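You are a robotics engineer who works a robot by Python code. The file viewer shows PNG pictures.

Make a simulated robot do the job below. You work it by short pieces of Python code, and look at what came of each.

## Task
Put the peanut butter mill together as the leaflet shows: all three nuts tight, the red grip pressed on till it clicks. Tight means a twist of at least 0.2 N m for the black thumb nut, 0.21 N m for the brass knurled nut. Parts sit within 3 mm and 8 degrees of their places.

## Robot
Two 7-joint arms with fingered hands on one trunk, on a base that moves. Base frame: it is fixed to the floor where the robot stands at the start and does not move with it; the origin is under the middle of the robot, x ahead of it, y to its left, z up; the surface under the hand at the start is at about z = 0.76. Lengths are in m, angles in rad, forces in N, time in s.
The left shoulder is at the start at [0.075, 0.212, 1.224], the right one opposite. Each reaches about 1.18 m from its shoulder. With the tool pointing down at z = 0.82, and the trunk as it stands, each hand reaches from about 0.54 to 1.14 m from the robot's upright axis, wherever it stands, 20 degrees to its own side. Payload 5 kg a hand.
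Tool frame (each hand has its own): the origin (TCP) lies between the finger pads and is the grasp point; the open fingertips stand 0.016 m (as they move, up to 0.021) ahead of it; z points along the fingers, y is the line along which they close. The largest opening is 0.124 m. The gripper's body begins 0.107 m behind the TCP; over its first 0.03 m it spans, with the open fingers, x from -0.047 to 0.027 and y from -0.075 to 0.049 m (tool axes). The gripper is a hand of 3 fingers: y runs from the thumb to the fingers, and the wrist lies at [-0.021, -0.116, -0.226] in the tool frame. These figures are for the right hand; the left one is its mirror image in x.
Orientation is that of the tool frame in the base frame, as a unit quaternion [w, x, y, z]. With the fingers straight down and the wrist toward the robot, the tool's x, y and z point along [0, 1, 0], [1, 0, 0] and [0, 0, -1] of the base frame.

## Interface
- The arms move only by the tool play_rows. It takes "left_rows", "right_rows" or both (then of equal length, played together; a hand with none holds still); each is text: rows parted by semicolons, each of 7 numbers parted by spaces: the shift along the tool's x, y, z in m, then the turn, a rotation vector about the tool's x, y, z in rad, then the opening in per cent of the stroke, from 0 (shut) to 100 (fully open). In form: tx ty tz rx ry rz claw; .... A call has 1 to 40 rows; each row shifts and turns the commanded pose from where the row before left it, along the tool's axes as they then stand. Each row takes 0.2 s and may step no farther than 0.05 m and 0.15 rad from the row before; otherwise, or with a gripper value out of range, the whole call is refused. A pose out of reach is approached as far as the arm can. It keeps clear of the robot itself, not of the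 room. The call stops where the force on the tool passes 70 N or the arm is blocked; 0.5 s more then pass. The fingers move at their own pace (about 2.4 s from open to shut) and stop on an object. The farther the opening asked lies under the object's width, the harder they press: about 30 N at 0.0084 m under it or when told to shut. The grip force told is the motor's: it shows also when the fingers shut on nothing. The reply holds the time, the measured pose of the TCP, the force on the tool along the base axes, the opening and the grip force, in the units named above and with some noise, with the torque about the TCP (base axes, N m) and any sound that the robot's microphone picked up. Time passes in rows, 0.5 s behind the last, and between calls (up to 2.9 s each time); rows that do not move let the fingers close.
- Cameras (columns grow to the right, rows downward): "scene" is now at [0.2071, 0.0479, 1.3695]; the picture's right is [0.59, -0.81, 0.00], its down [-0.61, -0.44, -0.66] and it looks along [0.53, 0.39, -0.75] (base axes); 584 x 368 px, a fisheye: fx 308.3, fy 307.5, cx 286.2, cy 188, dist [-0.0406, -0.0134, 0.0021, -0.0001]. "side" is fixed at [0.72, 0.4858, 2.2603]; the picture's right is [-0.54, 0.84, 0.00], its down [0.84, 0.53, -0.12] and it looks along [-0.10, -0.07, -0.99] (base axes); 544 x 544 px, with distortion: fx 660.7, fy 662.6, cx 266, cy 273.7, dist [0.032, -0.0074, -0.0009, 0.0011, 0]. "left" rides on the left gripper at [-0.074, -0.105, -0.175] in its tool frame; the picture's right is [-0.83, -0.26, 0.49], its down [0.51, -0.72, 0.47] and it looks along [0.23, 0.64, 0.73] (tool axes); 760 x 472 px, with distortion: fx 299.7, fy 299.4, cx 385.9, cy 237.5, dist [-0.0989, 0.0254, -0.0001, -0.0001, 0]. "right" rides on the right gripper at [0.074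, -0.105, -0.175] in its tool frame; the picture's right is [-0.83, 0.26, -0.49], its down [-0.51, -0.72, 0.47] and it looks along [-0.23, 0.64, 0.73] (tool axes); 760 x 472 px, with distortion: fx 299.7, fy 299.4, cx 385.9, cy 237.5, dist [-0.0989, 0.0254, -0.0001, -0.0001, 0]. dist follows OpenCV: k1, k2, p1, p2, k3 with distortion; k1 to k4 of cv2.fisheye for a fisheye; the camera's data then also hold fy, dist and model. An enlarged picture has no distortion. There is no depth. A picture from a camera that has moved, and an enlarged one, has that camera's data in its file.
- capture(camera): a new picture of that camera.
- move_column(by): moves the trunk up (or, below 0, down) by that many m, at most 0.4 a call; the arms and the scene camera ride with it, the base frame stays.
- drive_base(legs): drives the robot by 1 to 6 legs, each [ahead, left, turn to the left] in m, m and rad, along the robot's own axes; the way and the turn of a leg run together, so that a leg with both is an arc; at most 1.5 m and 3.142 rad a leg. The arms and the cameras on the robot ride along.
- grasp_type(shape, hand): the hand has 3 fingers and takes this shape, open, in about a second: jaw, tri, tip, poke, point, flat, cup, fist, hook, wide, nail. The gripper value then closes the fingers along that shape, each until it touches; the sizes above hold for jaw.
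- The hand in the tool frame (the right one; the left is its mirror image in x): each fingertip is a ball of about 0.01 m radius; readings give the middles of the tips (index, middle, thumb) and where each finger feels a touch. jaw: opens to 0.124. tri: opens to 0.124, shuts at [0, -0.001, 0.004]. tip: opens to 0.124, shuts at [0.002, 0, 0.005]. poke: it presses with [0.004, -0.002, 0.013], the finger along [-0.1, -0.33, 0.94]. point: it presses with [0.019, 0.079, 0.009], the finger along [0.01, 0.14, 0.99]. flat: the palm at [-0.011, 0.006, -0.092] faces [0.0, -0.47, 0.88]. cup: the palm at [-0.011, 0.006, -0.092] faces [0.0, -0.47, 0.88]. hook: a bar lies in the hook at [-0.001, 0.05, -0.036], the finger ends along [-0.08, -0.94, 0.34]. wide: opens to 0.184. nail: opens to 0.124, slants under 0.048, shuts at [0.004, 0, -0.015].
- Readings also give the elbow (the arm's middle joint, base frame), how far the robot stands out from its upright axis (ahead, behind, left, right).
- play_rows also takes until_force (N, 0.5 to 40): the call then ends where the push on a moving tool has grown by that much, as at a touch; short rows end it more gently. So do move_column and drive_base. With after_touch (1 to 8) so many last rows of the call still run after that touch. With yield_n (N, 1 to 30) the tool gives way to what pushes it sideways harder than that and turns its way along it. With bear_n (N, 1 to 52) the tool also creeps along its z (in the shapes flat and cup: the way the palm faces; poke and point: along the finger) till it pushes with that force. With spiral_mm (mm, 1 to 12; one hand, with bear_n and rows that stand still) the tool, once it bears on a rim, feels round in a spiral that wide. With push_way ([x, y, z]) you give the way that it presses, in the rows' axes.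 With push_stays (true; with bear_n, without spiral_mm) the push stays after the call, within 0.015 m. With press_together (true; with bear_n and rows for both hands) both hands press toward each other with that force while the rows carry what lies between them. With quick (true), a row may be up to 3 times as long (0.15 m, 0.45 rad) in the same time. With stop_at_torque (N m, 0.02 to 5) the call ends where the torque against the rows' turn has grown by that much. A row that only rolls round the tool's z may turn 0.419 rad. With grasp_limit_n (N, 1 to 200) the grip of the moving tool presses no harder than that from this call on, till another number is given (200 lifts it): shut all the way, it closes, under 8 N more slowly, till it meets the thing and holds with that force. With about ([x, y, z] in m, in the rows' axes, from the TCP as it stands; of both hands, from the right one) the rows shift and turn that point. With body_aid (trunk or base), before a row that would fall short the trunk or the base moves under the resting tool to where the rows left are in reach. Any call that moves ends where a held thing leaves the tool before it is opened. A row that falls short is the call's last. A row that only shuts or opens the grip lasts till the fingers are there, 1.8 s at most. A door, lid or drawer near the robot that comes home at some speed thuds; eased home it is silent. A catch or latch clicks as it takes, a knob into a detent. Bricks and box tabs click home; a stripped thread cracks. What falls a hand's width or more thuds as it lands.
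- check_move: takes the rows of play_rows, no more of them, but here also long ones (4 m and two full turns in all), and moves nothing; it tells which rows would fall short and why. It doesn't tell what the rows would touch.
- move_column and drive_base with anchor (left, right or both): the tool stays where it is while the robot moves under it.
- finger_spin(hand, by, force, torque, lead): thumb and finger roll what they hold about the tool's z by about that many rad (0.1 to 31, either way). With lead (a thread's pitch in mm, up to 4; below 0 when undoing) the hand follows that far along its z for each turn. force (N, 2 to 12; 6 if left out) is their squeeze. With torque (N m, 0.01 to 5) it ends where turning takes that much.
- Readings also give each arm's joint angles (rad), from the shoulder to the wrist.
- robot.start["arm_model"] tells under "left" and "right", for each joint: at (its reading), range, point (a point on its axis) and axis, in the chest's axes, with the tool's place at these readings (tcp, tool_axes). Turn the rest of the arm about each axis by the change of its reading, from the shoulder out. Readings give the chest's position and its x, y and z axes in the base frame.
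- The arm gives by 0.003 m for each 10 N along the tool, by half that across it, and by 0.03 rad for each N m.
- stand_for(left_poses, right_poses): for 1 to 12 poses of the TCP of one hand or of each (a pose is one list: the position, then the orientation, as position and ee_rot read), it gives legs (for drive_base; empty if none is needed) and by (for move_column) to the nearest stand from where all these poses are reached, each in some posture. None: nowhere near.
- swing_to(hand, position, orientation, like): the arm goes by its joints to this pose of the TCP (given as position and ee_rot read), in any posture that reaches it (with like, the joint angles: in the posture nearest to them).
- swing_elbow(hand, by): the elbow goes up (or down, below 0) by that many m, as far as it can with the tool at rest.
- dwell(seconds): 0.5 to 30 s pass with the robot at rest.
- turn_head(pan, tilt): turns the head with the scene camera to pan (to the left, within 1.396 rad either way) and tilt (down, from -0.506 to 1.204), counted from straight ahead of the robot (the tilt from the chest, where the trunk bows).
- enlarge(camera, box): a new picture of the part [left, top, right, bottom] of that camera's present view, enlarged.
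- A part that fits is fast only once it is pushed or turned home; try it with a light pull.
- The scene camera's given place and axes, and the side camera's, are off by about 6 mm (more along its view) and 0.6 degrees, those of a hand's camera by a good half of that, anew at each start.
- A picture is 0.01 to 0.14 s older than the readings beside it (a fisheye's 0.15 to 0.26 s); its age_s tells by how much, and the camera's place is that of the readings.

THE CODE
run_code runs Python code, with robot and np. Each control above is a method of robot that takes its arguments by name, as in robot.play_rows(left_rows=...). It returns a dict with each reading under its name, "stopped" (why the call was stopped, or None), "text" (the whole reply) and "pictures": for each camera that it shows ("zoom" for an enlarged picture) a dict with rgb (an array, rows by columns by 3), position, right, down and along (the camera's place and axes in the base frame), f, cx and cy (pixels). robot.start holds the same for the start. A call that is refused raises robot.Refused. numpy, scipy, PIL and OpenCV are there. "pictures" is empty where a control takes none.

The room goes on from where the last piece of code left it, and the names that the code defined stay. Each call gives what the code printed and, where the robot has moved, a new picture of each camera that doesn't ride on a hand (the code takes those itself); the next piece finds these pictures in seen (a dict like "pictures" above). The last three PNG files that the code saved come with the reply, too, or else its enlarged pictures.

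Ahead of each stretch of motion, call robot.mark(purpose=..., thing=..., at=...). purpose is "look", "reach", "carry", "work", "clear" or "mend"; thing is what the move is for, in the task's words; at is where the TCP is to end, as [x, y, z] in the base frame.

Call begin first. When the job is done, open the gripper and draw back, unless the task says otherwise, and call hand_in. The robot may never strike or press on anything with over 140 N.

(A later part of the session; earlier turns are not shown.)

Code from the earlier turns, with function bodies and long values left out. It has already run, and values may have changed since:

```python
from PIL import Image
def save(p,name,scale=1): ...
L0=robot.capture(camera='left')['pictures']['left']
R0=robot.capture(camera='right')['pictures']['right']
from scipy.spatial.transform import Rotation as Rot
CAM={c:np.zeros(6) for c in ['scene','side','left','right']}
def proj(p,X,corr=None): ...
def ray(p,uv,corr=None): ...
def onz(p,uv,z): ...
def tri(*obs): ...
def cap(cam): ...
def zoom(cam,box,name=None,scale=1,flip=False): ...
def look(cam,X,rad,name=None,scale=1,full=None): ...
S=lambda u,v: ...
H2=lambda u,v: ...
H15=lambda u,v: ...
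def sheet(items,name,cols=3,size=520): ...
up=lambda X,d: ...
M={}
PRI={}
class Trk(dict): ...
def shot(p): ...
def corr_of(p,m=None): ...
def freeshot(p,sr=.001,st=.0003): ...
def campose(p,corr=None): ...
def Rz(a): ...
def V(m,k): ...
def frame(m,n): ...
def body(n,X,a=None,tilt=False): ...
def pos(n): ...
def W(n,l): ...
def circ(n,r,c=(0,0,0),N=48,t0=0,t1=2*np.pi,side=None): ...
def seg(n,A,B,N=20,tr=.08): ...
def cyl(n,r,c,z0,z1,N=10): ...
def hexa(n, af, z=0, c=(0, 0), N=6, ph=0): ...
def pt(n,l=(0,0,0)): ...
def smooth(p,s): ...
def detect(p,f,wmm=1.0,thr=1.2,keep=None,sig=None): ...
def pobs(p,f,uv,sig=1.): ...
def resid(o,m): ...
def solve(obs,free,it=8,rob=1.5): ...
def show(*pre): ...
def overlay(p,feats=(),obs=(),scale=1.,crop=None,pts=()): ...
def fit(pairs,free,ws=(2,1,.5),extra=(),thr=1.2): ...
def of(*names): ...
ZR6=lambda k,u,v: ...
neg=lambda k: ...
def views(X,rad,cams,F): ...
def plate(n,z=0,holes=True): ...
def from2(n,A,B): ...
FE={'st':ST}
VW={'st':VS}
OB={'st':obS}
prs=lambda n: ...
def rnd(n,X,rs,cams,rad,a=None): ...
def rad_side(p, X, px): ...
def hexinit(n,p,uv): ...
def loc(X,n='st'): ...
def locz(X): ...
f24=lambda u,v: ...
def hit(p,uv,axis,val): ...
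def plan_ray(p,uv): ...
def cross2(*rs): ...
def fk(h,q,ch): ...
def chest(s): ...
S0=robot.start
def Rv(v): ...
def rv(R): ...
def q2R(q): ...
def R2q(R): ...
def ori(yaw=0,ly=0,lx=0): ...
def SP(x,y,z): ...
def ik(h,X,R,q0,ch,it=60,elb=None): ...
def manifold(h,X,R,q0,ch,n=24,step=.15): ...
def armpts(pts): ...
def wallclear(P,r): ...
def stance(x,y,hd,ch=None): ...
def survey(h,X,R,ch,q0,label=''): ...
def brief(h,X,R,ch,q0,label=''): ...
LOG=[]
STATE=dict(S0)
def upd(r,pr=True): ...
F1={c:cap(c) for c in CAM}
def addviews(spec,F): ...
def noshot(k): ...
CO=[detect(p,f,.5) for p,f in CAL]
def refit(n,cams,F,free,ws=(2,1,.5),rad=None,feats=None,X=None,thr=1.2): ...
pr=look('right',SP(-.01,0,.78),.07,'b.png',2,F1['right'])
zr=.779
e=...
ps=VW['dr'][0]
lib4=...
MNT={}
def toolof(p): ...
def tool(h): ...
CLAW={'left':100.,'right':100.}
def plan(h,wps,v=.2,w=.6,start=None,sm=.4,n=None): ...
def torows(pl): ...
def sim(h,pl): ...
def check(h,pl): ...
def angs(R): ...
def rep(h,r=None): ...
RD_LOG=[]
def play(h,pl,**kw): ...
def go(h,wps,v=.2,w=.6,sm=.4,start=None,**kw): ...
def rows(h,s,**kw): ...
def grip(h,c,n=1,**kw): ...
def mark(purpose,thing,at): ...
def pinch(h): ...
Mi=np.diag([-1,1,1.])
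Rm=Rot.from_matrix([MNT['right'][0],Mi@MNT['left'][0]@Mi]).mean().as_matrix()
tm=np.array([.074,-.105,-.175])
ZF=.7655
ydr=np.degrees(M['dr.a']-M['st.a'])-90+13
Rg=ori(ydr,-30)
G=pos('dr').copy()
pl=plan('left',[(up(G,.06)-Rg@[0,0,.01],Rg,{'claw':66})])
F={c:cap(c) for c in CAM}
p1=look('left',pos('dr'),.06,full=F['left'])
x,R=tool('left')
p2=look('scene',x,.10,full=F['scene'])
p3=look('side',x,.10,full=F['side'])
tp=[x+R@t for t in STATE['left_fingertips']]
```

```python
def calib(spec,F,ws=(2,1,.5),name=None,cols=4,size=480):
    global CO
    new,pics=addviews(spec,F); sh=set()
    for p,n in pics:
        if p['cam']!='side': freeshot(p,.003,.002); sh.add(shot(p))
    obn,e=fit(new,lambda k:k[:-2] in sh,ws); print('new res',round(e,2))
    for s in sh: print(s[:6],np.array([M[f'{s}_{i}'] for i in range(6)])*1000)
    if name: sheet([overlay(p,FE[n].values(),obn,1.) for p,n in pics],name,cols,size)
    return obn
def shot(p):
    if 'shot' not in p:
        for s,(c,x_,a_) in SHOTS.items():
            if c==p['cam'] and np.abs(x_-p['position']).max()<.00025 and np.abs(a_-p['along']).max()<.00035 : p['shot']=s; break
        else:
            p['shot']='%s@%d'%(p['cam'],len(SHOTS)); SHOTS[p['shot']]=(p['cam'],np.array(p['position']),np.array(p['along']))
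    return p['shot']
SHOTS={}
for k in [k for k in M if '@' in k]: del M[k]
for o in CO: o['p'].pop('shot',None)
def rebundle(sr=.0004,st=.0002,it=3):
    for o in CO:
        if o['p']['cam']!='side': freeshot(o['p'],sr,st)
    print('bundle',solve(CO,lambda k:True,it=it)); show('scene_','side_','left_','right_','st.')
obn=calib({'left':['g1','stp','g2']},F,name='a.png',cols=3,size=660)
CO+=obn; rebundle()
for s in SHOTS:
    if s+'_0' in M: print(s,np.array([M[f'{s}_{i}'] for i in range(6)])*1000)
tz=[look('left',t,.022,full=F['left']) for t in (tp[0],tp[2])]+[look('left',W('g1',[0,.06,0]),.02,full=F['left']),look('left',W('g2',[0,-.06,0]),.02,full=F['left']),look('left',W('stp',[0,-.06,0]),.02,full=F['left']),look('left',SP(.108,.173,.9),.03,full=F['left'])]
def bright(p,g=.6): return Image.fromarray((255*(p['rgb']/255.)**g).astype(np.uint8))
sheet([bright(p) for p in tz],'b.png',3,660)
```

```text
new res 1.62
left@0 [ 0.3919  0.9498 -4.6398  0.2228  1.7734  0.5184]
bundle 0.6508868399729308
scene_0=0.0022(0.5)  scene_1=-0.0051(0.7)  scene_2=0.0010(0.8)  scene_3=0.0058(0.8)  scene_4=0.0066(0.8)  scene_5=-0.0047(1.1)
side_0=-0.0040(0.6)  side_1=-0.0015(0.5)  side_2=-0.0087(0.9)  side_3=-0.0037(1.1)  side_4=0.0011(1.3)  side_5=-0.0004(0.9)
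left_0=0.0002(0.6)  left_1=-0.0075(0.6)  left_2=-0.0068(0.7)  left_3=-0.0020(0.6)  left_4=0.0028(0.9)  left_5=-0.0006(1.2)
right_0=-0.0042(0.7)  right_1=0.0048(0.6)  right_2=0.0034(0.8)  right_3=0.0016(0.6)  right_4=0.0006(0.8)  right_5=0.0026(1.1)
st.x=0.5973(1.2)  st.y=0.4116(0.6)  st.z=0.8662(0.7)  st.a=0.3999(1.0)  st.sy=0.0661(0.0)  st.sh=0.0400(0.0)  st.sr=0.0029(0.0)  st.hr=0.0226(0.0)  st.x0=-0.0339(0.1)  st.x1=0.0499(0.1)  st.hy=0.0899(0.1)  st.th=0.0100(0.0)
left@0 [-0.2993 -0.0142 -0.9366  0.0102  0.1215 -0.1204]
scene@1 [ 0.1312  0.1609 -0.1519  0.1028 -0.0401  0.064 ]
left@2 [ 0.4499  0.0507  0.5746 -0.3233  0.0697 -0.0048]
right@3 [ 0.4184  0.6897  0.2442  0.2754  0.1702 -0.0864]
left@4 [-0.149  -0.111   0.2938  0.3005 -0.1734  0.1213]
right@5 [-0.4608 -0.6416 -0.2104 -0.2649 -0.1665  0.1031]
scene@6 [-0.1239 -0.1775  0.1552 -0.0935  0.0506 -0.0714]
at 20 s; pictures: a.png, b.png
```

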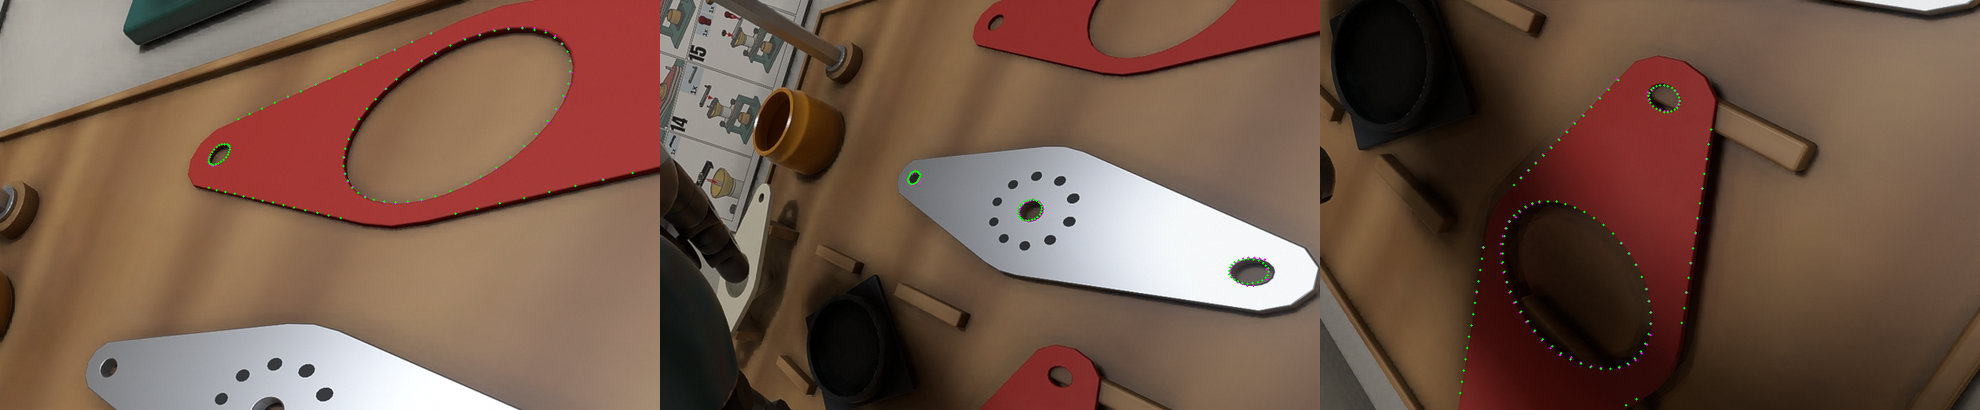

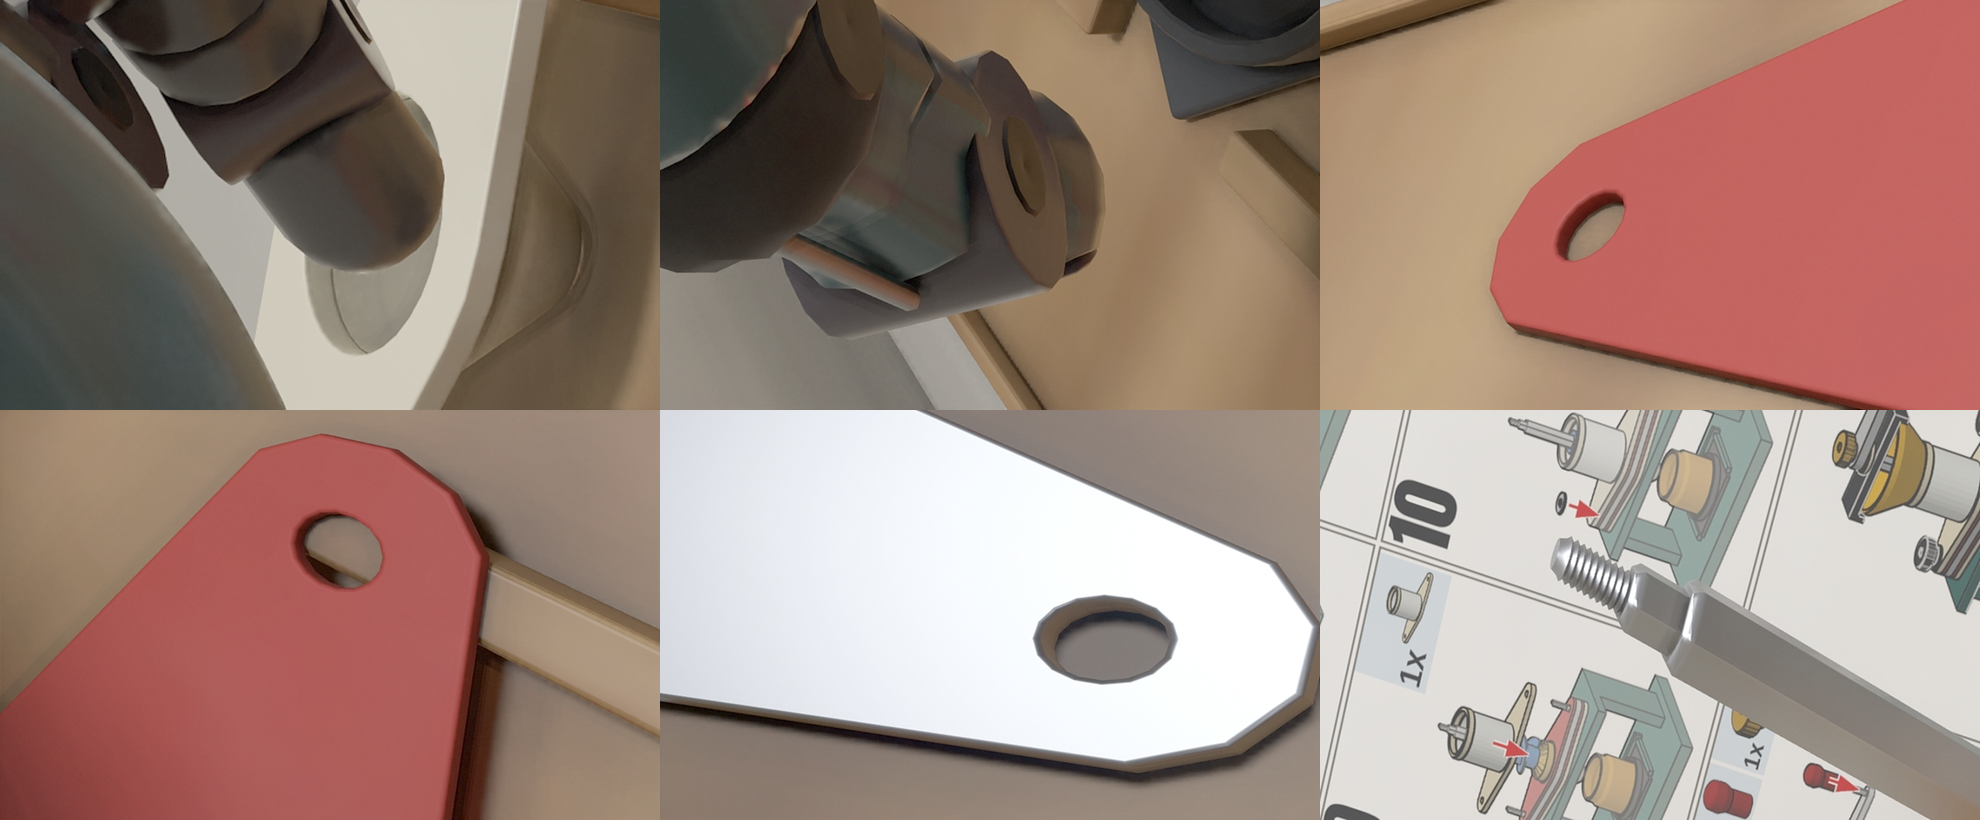

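```python
for n in ['dr','jar']:
    for o in OB[n]: o['p'].pop('shot',None)
    solve(OB[n],of(n)); show(n+'.')
show('g1.','stp.','washA.','washB.','hs.','g2.','spt.')
ZF=.7642
G=pos('dr').copy(); G[2]=ZF+.0112
Rg=ori(np.degrees(M['dr.a']-M['st.a'])-90+13,-30)
go('left',[(G-Rg@pinch('left'),Rg,{'claw':63})],v=.07)
x,R=tool('left'); print('ball mid',locz(x+R@pinch('left')),locz(G))
F={c:cap(c) for c in ['left','scene']}
sheet([bright(look('left',pos('dr'),.06,full=F['left'])),bright(look('scene',pos('dr'),.06,full=F['scene']))],'a.png',2,800)
```

```text
dr.x=0.4653(0.0)  dr.y=0.7445(0.0)  dr.z=0.7752(0.1)  dr.a=1.2502(1.0)  dr.ro=0.0331(0.0)  dr.ri=0.0296(0.0)  dr.h=0.0344(0.0)  dr.zb=-0.0064(0.1)
jar.x=0.6108(0.0)  jar.y=0.6710(0.0)  jar.z=0.8122(0.1)  jar.ro=0.0250(0.0)  jar.ri=0.0220(0.0)  jar.rb=0.0274(0.0)
g1.x=0.4710(1.3)  g1.y=0.5365(0.5)  g1.z=0.7671(0.7)  g1.a=-1.1929(1.0)
stp.x=0.4443(1.4)  stp.y=0.6214(0.5)  stp.z=0.7711(0.7)  stp.a=-1.2330(1.1)
washA.x=0.8710(1.2)  washA.y=0.1459(0.8)  washA.z=0.7667(0.7)  washA.ro=0.0104(0.0)  washA.ri=0.0042(0.0)
washB.x=0.6789(1.1)  washB.y=0.0700(0.7)  washB.z=0.7670(0.7)  washB.ro=0.0104(0.0)  washB.ri=0.0042(0.0)
hs.x=0.7860(1.2)  hs.y=0.1631(0.7)  hs.z=0.7700(0.7)  hs.a=0.3300(1.0)
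g2.x=0.3609(1.4)  g2.y=0.7219(0.5)  g2.z=0.7746(0.7)  g2.a=0.3981(1.1)
spt.x=0.5691(1.5)  spt.y=0.7854(0.5)  spt.z=0.7970(0.7)  spt.a=0.4003(1.1)
left t 21.8 at [0.0083 0.3555 0.7822] ang [-28.46 -30.38   0.02] F [-0.5 -0.6  3.1] T [0.01 0.08 0.  ] gap 0.0778 grip 0.1
   tips [[0.0, 0.048, 0.0046], [0.0132, -0.0041, -0.0579], [0.001, -0.0498, 0.0038]] q [0.513, 0.977, 0.075, 1.62, 0.658, -0.925, -0.319] elb [-0.57  0.41  0.96] clr [0.057 0.612 0.157]
   ! left_touch: [[-0.0037, 0.0533, 0.017], -, [-0.0059, -0.0561, 0.015]]
   ! left joints allow a turn about the tool's z of: [2.967, -4.189]
ball mid [0.0087 0.3582 0.7788] [0.008  0.3581 0.7754]
at 22 s; pictures: scene, side, a.png
```

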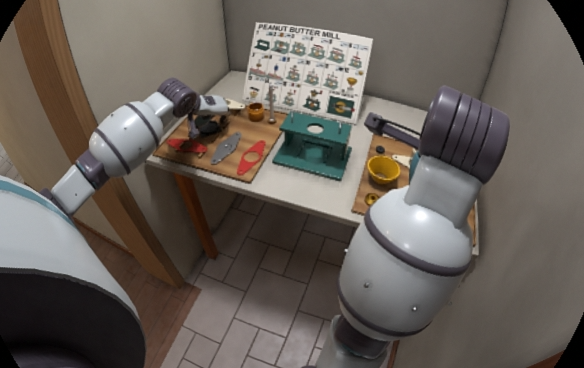

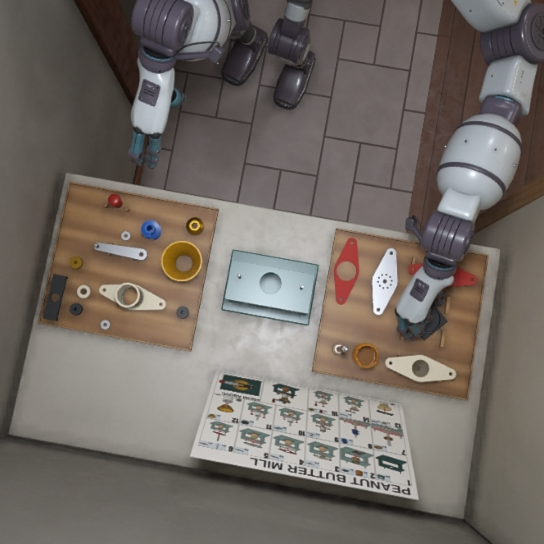

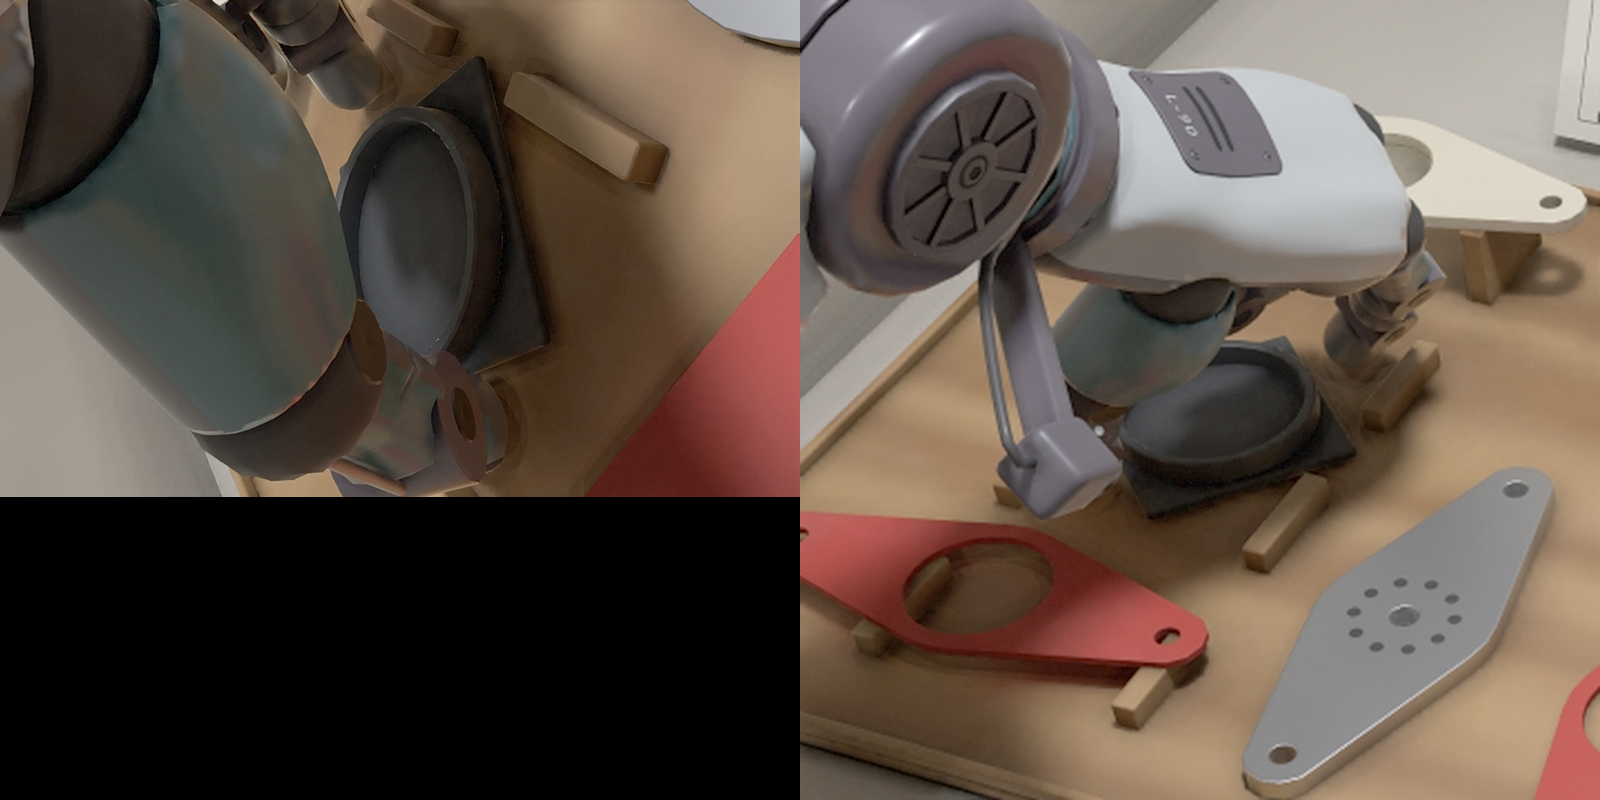

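```python
grip('left',40,2,grasp_limit_n=10)
for h,a_,Ra,x,R in RD_LOG: print(h,(R.T@(a_-x))*1000,np.degrees(rv(R.T@Ra)))
```

```text
left t 22.7 at [0.0081 0.3556 0.7801] ang [-28.48 -30.13   0.15] F [-0.4 -0.7  3.6] T [ 0.02 -0.03  0.04] gap 0.0609 grip 9.6
   tips [[-0.0001, 0.0398, 0.0056], [0.0128, -0.0044, -0.0599], [0.0008, -0.0422, 0.0027]] q [0.511, 0.977, 0.077, 1.62, 0.658, -0.923, -0.321] elb [-0.57  0.41  0.96] clr [0.057 0.613 0.157]
   ! left_mean force: [-0.35, -0.36, 3.74]
   ! left_touch: [[-0.0008, 0.0368, 0.008], -, [-0.001, -0.0368, 0.007]]
   ! right_mean force: [0.05, -0.17, 0.05]
   ! left joints allow a turn about the tool's z of: [2.967, -4.189]
left [ 0.276   2.147  -1.1029] [ 0.0672 -0.0235  0.0567]
right [-1.2672 -0.7829  0.8158] [-0.013   0.03    0.0578]
left [0.7389 0.9305 0.9467] [-0.0242  0.0471  0.0624]
left [-1.0413  0.8818 -0.9876] [-0.0803 -0.2516 -0.0186]
left [ 0.6137  0.4188 -1.9987] [-0.1248  0.1781  0.0669]
at 23 s; pictures: scene, side
```

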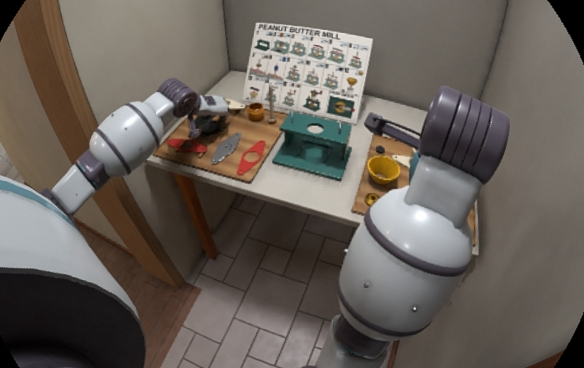

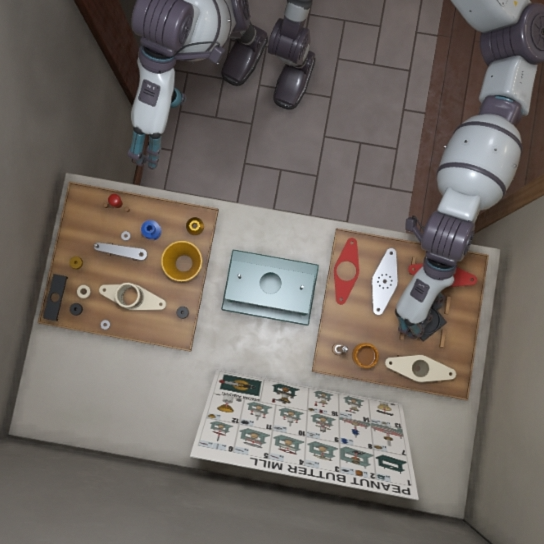

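```python
F={c:cap(c) for c in ['left','scene']}
pa=look('left',pos('dr'),.055,full=F['left']); pb=look('scene',pos('dr'),.06,full=F['scene'])
for p in (pa,pb): p['rgb']=np.array(bright(p,.7))
sheet([overlay(pa,FE['dr'].values(),scale=1.3),overlay(pb,FE['dr'].values(),scale=1.3)],'a.png',2,900)
HELD={}
def attach(n,h,tl=None):
    x,R=tl or tool(h); Ro,o=frame(M,n); HELD[n]=(h,R.T@Ro,R.T@(o-x))
def toolfor(n,X,Ro):
    h,Rr,t=HELD[n]; R=Ro@Rr.T; return X-R@t,R
def follow(n,tl=None):
    h,Rr,t=HELD[n]; x,R=tl or tool(h); setpose(n,x+R@t,R@Rr)
def setpose(n,X,Ro):
    M[n+'.x'],M[n+'.y'],M[n+'.z']=map(float,X)
    z=Ro[:,2]; ax=np.cross([0,0,1.],z); tv=ax/(np.linalg.norm(ax)+1e-12)*np.arccos(np.clip(z[2],-1,1)); Ry=Rv(tv).T@Ro
    M[n+'.a']=float(np.arctan2(Ry[1,0],Ry[0,0])); tl=Ry.T@tv; M[n+'.rx'],M[n+'.ry']=float(tl[0]),float(tl[1])
CO=[o for o in CO]
attach('dr','left')
ZB=.7742
Xd,Rd=toolfor('dr',SP(-.053,0,ZB+.011),Rz(M['st.a'])); print(locz(Xd),angs(Rd))
x,R=tool('left')
pl=plan('left',[(up(x,.012),None,{'v':.03}),(up(x,.06),None,{'v':.1}),(SP(-.11,.15,.86),ori(-60,-30)),(SP(-.085,.03,.835),Rd),(up(Xd,.02)+W('st',[-.004,0,0])-pos('st'),Rd,{'v':.08})],v=.17)
check('left',pl)
```

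```text
[-0.0548 -0.0016  0.79  ] [-77.1985 -30.1293   0.1494]
sim rows 21 q [ 0.75  0.91 -0.32  1.94  0.97 -0.98 -0.77] minmargin [1.46 1.31 2.25 0.42 1.84 1.01 2.23] elb [-0.51  0.37  0.94] clr [0.051 0.549 0.156]
every row is in reach
left fingertips at the last pose, as now bent (base frame): [[0.569, 0.356, 0.804], [0.526, 0.379, 0.867], [0.521, 0.422, 0.806]]
at 23 s; pictures: scene, side, a.png
```

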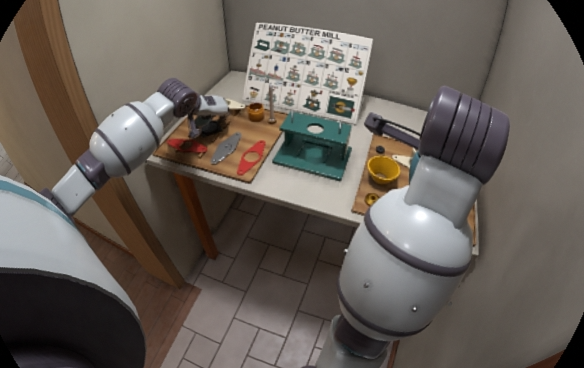

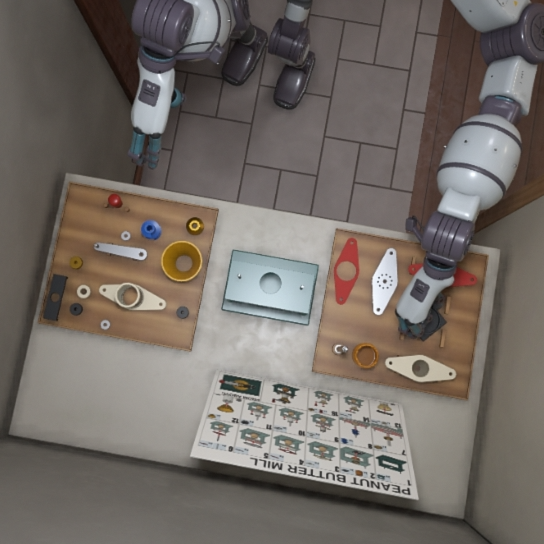

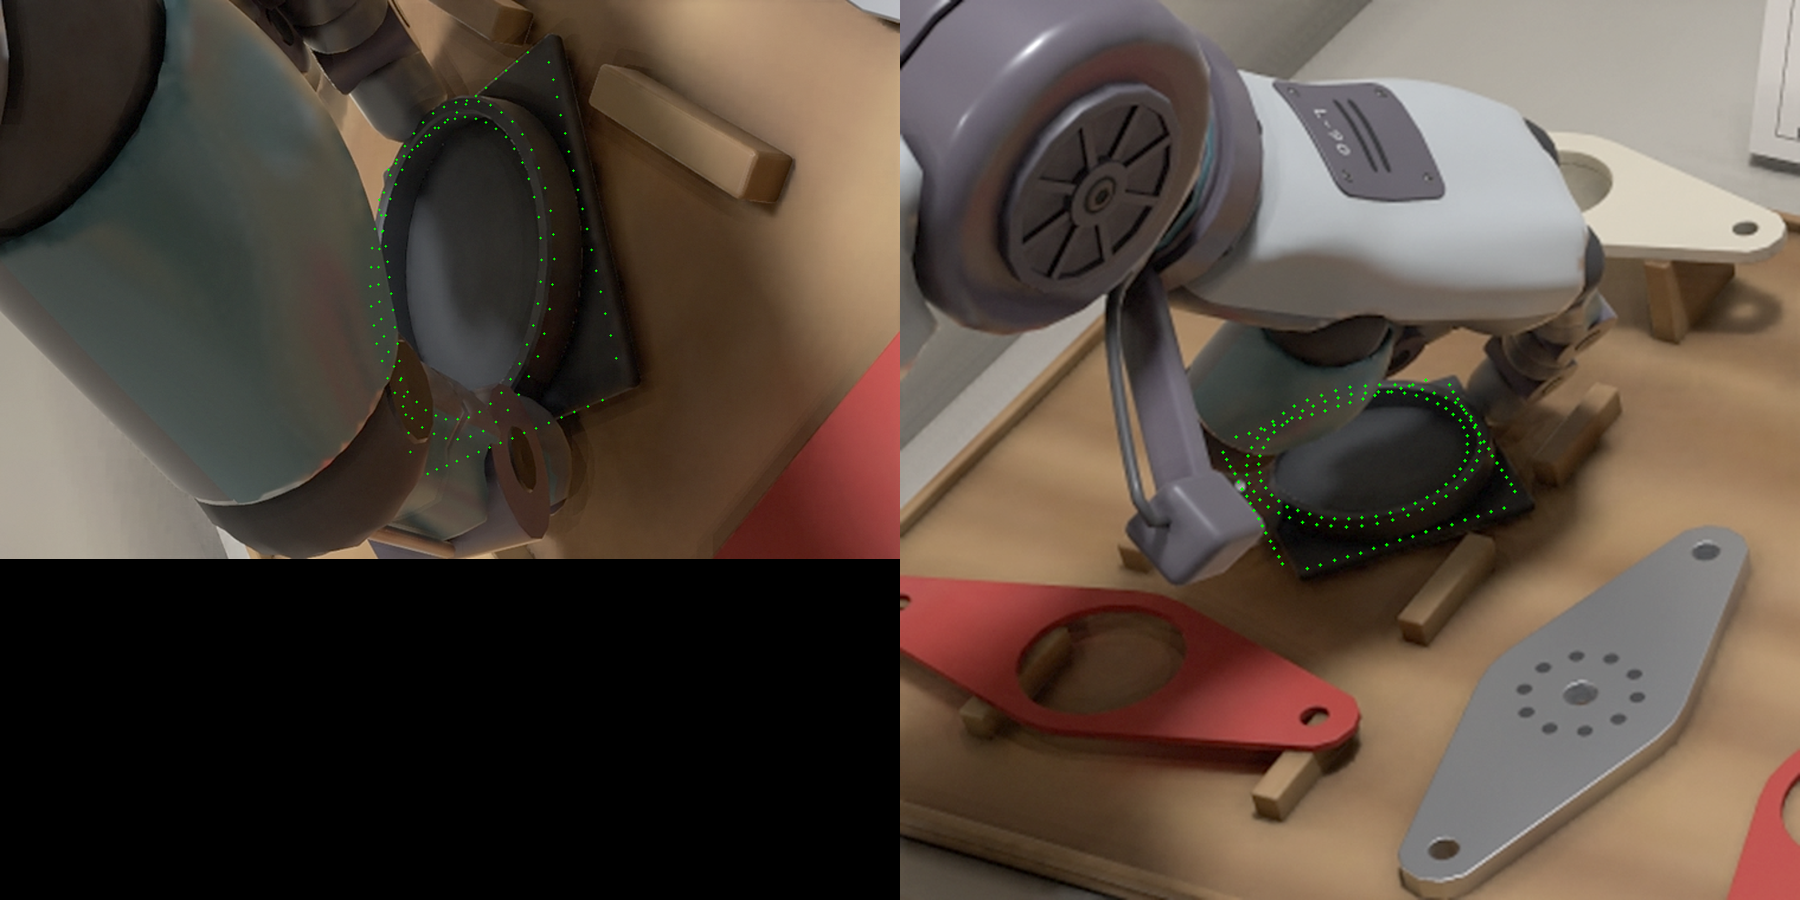

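```python
def SV(dx=0,dy=0,dz=0): return Rz(M['st.a'])@np.array([dx,dy,dz])
mark('carry','drip tray',Xd)
pl=plan('left',[(up(x,.012),None,{'v':.03}),(up(x,.06),None,{'v':.1}),(SP(-.11,.15,.86),ori(-60,-30)),(SP(-.095,.035,.83),Rd),(Xd+SV(-.008,0,.012),Rd,{'v':.08})],v=.17)
play('left',pl)
follow('dr')
F={c:cap(c) for c in CAM}
VW['dr']=views(pos('dr'),.06,['left','right','scene'],F)
for p in VW['dr']: p['rgb']=np.array(bright(p,.7))
sheet([overlay(p,FE['dr'].values(),scale=1.3) for p in VW['dr']],'a.png',2,900)
```

```text
left t 27.3 at [-0.062  -0.0021  0.7996] ang [-77.13 -30.33  -0.27] F [ 0.5 -0.1 -0.2] T [-0.01 -0.01  0.01] gap 0.0592 grip 9.6
   tips [[-0.0002, 0.0389, 0.0051], [0.0129, -0.0028, -0.0709], [0.0007, -0.0414, 0.0044]] q [0.731, 0.901, -0.311, 1.944, 0.951, -0.976, -0.768] elb [-0.51  0.37  0.93] clr [0.168 0.547 0.161]
   ! left_touch: [[-0.0002, 0.0321, 0.004], -, [-0.0012, -0.0331, 0.0052]]
   ! left joints allow a turn about the tool's z of: [3.665, -1.92]
at 27 s; pictures: scene, side, a.png
```

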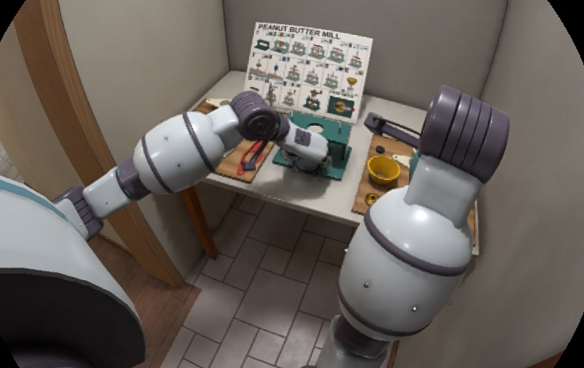

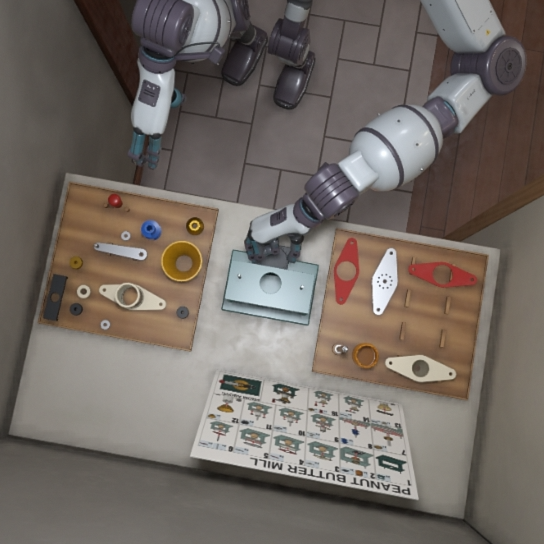

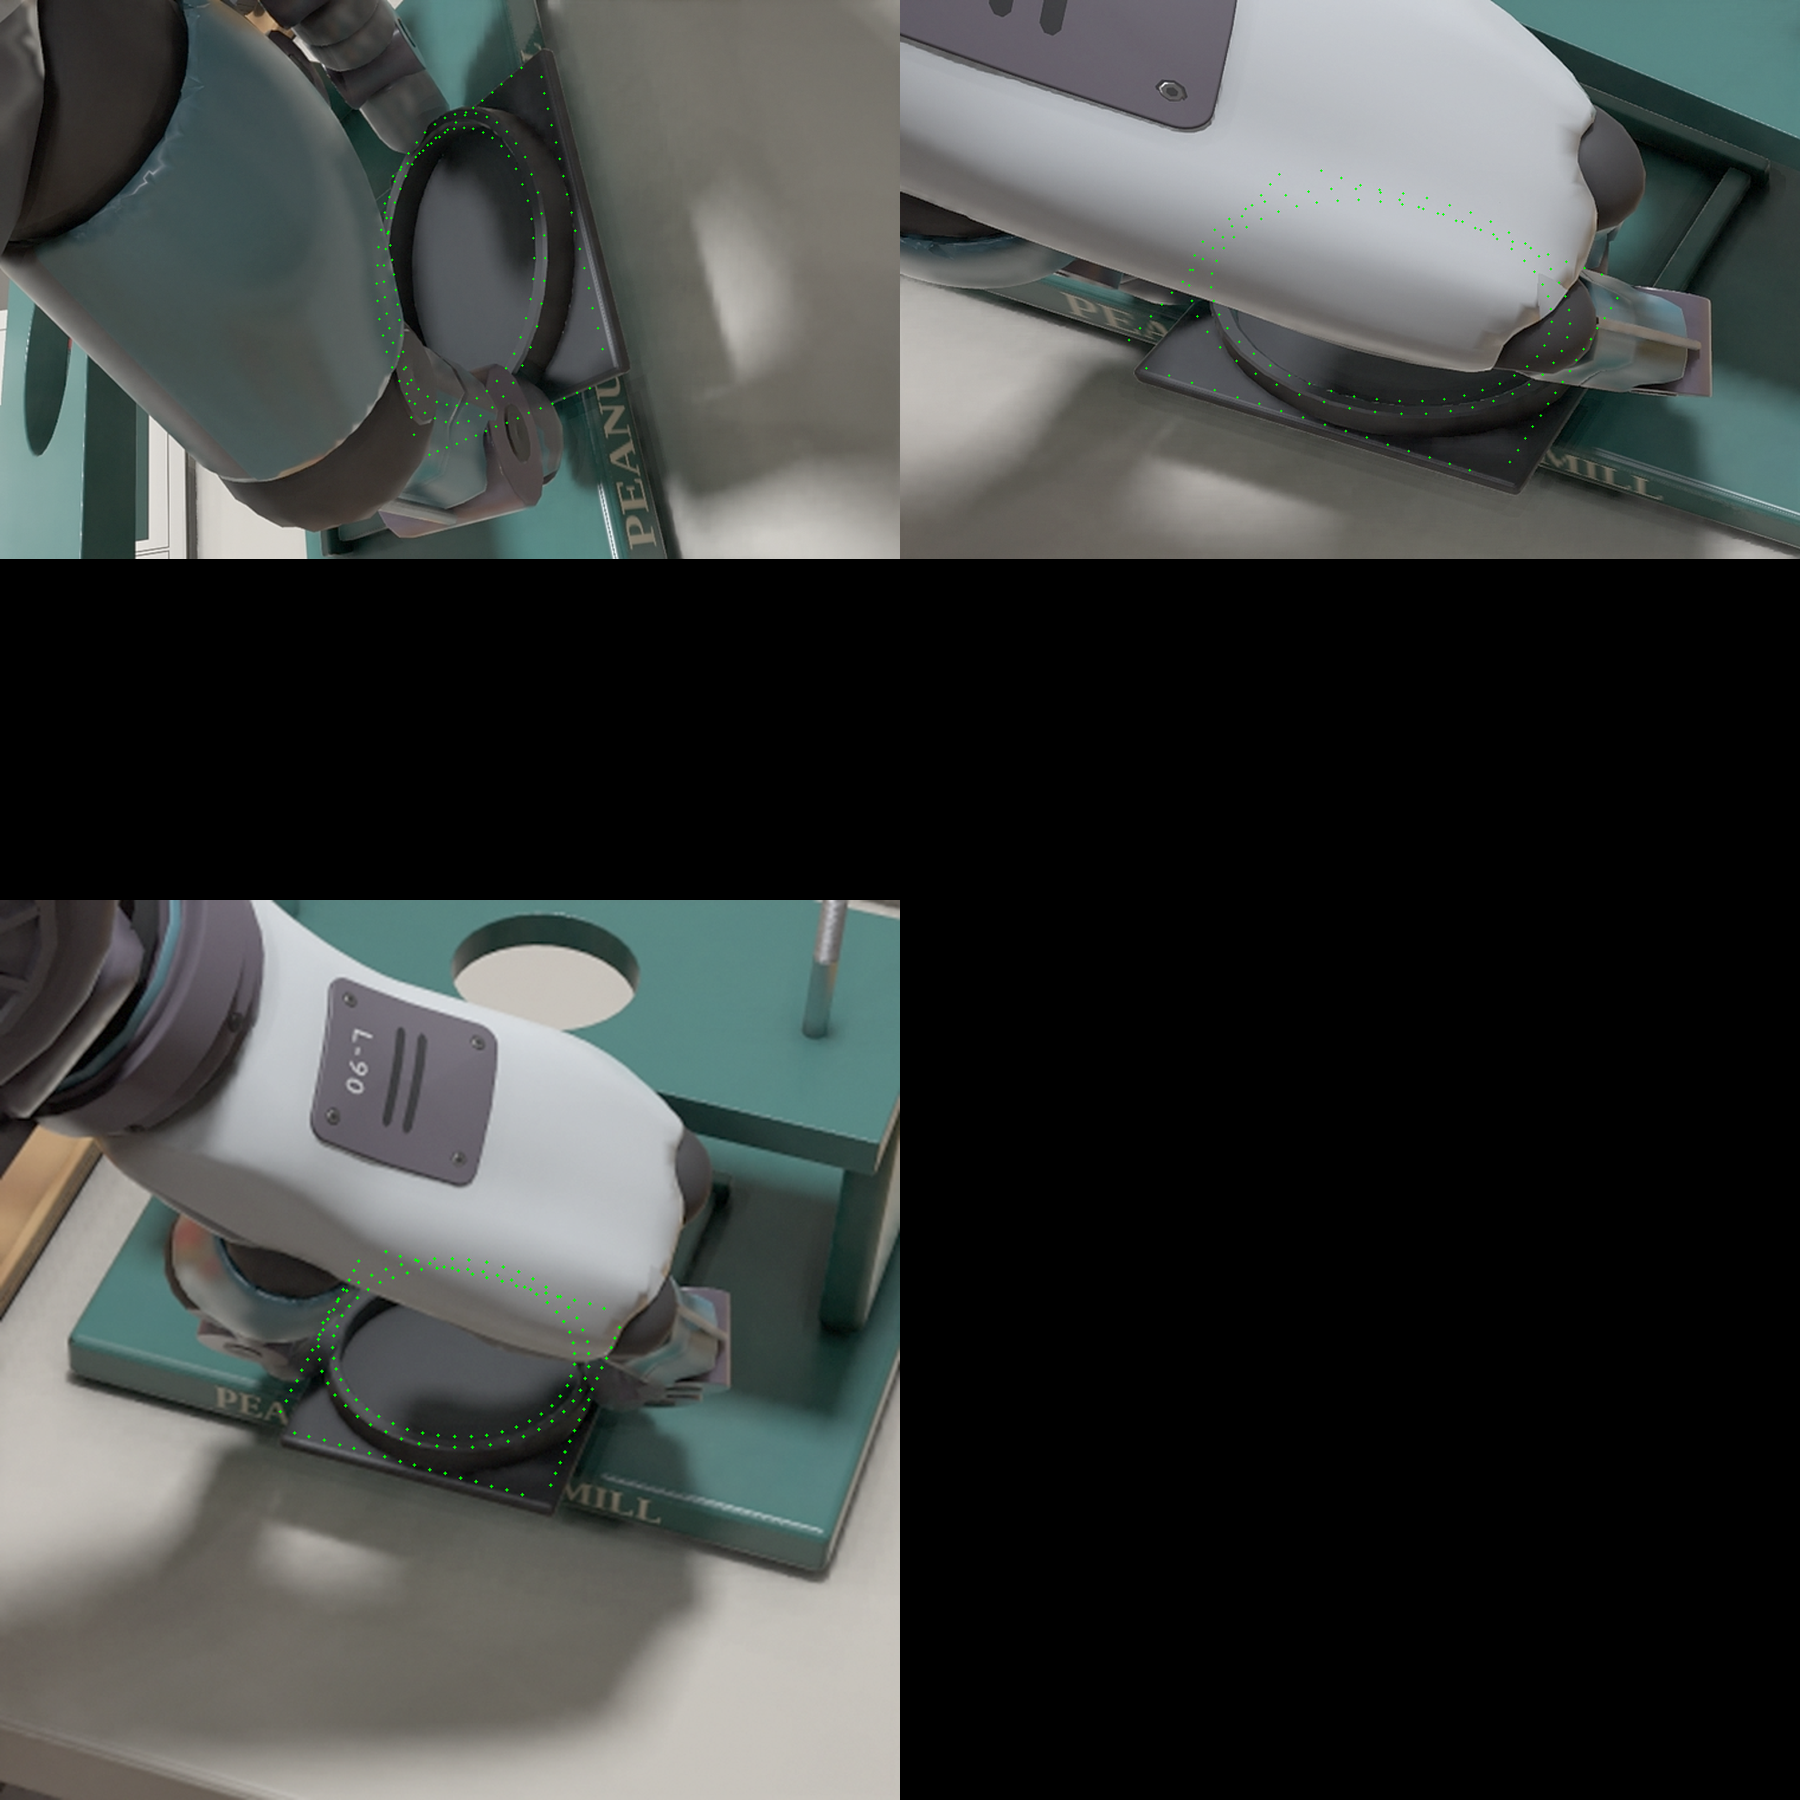

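```python
lib5=r'''
def hand_spheres(h,tl=None):
    x,R=tl or tool(h); t=np.array(STATE[h+'_fingertips']); s=1 if h=='right' else -1; L=[]
    def cap_(a,b,ra,rb):
        a=np.array(a,float);b=np.array(b,float); n=int(np.linalg.norm(b-a)/.005)+2
        for u in np.linspace(0,1,n): L.append(np.r_[a+(b-a)*u,ra+(rb-ra)*u])
    for i,kx in ((0,.016*s),(1,-.016*s)):
        if t[i,2]>-.035:
            j=[t[i,0],t[i,1]+.008,t[i,2]-.018]; m_=[(t[i,0]+kx)/2,t[i,1]*.55+.04,-.058]
            cap_(t[i],j,.012,.015); cap_(j,m_,.015,.017); cap_(m_,[kx,.036,-.105],.017,.016)
        else: cap_(t[i],[kx,.03,-.05],.012,.016); cap_([kx,.03,-.05],[kx,.036,-.105],.016,.016)
    j=[t[2,0],t[2,1]-.008,t[2,2]-.02]; m_=[0,t[2,1]*.6-.03,-.055]
    cap_(t[2],j,.012,.017); cap_(j,m_,.017,.021); cap_(m_,[0,t[2,1]*.25-.04,-.09],.021,.028); cap_([0,t[2,1]*.25-.04,-.09],[0,-.04,-.125],.028,.024)
    for kx in (.012*s,-.016*s): cap_([kx,.03,-.115],[kx,-.06,-.17],.022,.028)
    cap_([-.02*s,-.075,-.175],[-.021*s,-.116,-.226],.042,.06)
    L=np.array(L); L[:,:3]=x+L[:,:3]@R.T
    pts=fk(h,STATE[h+'_joint angles'],chest(STATE))[2]; A,r=armpts(pts)
    cam=np.r_[x+R@[.074*s,-.105,-.175],.018]
    return np.vstack([L,np.c_[A,r]]),cam
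def occluders():
    O={}; H={h:hand_spheres(h) for h in ('left','right')}
    for c in CAM: O[c]=np.vstack([H[h][0] for h in H]+[H[h][1][None] for h in H if h!=c])
    return O
def tag(ps,extra=None):
    O=occluders()
    for p in ps:
        S_=O[p['cam']] if extra is None else np.vstack([O[p['cam']],extra]); C=campose(p)[1]
        p['occ']=S_[np.linalg.norm(S_[:,:3]-C,axis=1)>S_[:,3]+.005]
    return ps
def hidden(p,X):
    if 'occ' not in p: return np.zeros(len(X),bool)
    C=campose(p)[1]; S_=p['occ']; d=X-C; L=np.linalg.norm(d,axis=1); d=d/L[:,None]; v=S_[:,:3]-C
    t=np.clip(d@v.T,0,L[:,None]); return ((v**2).sum(1)[None]-2*t*(d@v.T)+t*t<S_[:,3]**2).any(1)
_detect=detect
def detect(p,f,wmm=1.0,thr=1.2,keep=None,sig=None):
    return _detect(p,f,wmm,thr,(lambda uv,X:~hidden(p,X)&(True if keep is None else keep(uv,X))),sig)
def pose_keys(n,tilt=True,z=True,a=True): return lambda k:k in [n+'.x',n+'.y']+([n+'.z'] if z else [])+([n+'.a'] if a else [])+([n+'.rx',n+'.ry'] if tilt else [])
def relpose(n):
    R,o=frame(M,n); zl=Rz(M['st.a']).T@R[:,2]
    print(n,'at',locz(o),'yaw %.2f'%((np.degrees(M.get(n+'.a',0)-M['st.a'])+180)%360-180),'top leans (x,y) deg',np.degrees(zl[:2]).round(2))
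def ov(ps,feats,obs,name='a.png',cols=2,size=900,pts=()):
    sheet([overlay(p,feats,obs,size/max(p['rgb'].shape[:2]),pts=pts) for p in ps],name,cols,size)
'''
exec(lib5)
pa,pb,pc=tag(VW['dr']); k1=760/900;k2=584/900
cL=pt('dr',(-.0344,.0344,'dr.zb')); cR=pt('dr',(-.0344,-.0344,'dr.zb'))
ex=[pobs(pa,cR,np.array([548,53])*k1,2),pobs(pa,cL,np.array([620,366])*k1,2),pobs(pb,cL,np.array([242,371])*k1,2),pobs(pb,cR,np.array([614,484])*k1,2),pobs(pc,cL,np.array([285,537])*k2,2),pobs(pc,cR,np.array([551,607])*k2,2)]
PRI['dr.rx']=(0,.02);PRI['dr.ry']=(0,.02)
solve(ex,pose_keys('dr')); relpose('dr'); del PRI['dr.rx'],PRI['dr.ry']
ob,e=fit(prs('dr'),pose_keys('dr'),(1,.7,.5),extra=ex,thr=.6); print(e); relpose('dr')
ov(VW['dr'],FE['dr'].values(),ob,cols=3,size=660)
```

```text
dr at [-0.058  -0.0029  0.79  ] yaw -0.56 top leans (x,y) deg [0.01 0.63]
2.8952093089066935
dr at [-0.0569 -0.0032  0.7889] yaw -1.52 top leans (x,y) deg [-0.8   0.84]
at 27 s; pictures: a.png
```

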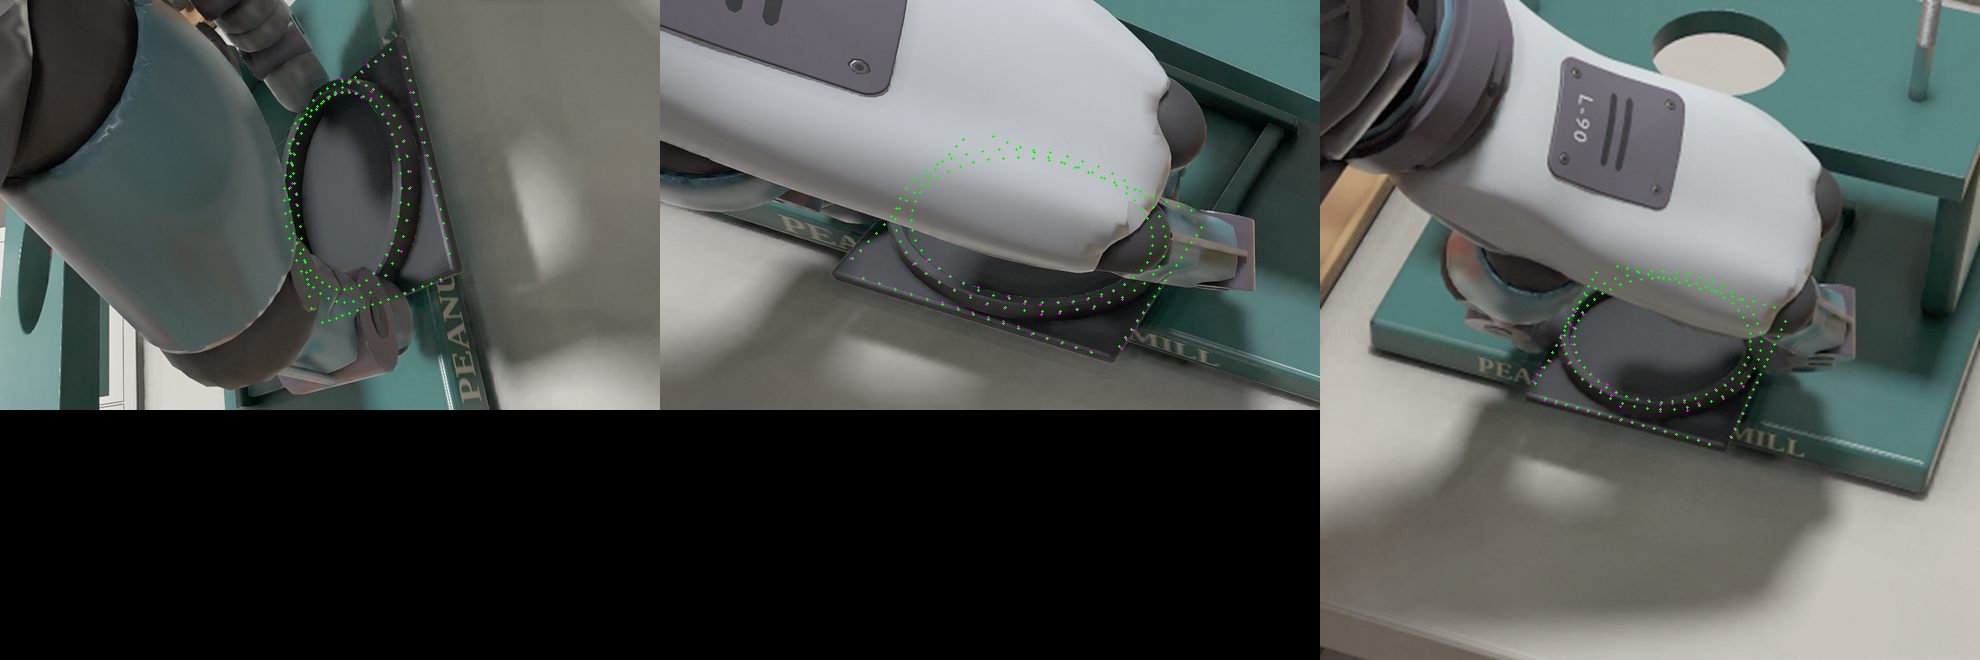

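```python
best=None
for tilt in (-3,-6,-9,3):
    setpose('dr',SP(-.058,-.003,.790+.0344*np.radians(-tilt)),Rz(M['st.a'])@Rv([0,np.radians(tilt),0]))
    solve(ex,pose_keys('dr',tilt=False))
    ob,e=fit(prs('dr'),pose_keys('dr'),(1,.7,.5,.4),extra=ex,thr=.6); print(tilt,e); relpose('dr')
    if best is None or e<best[0]: best=(e,frame(M,'dr'),ob)
setpose('dr',best[1][1],best[1][0])
ov(VW['dr'][:2],FE['dr'].values(),best[2],cols=1,size=1300)
```

```text
-3 1.7388578425112222
dr at [-0.0586 -0.0035  0.7913] yaw 0.00 top leans (x,y) deg [-3.2   0.62]
-6 2.390759202678345
dr at [-0.0593 -0.0029  0.7933] yaw 0.77 top leans (x,y) deg [-5.55 -1.25]
-9 2.4117186583435197
dr at [-0.0597 -0.003   0.7948] yaw 0.41 top leans (x,y) deg [-8.61 -0.35]
3 2.8266568552499205
dr at [-0.0574 -0.0029  0.7878] yaw -0.66 top leans (x,y) deg [ 1.86 -0.21]
at 27 s; pictures: a.png
```

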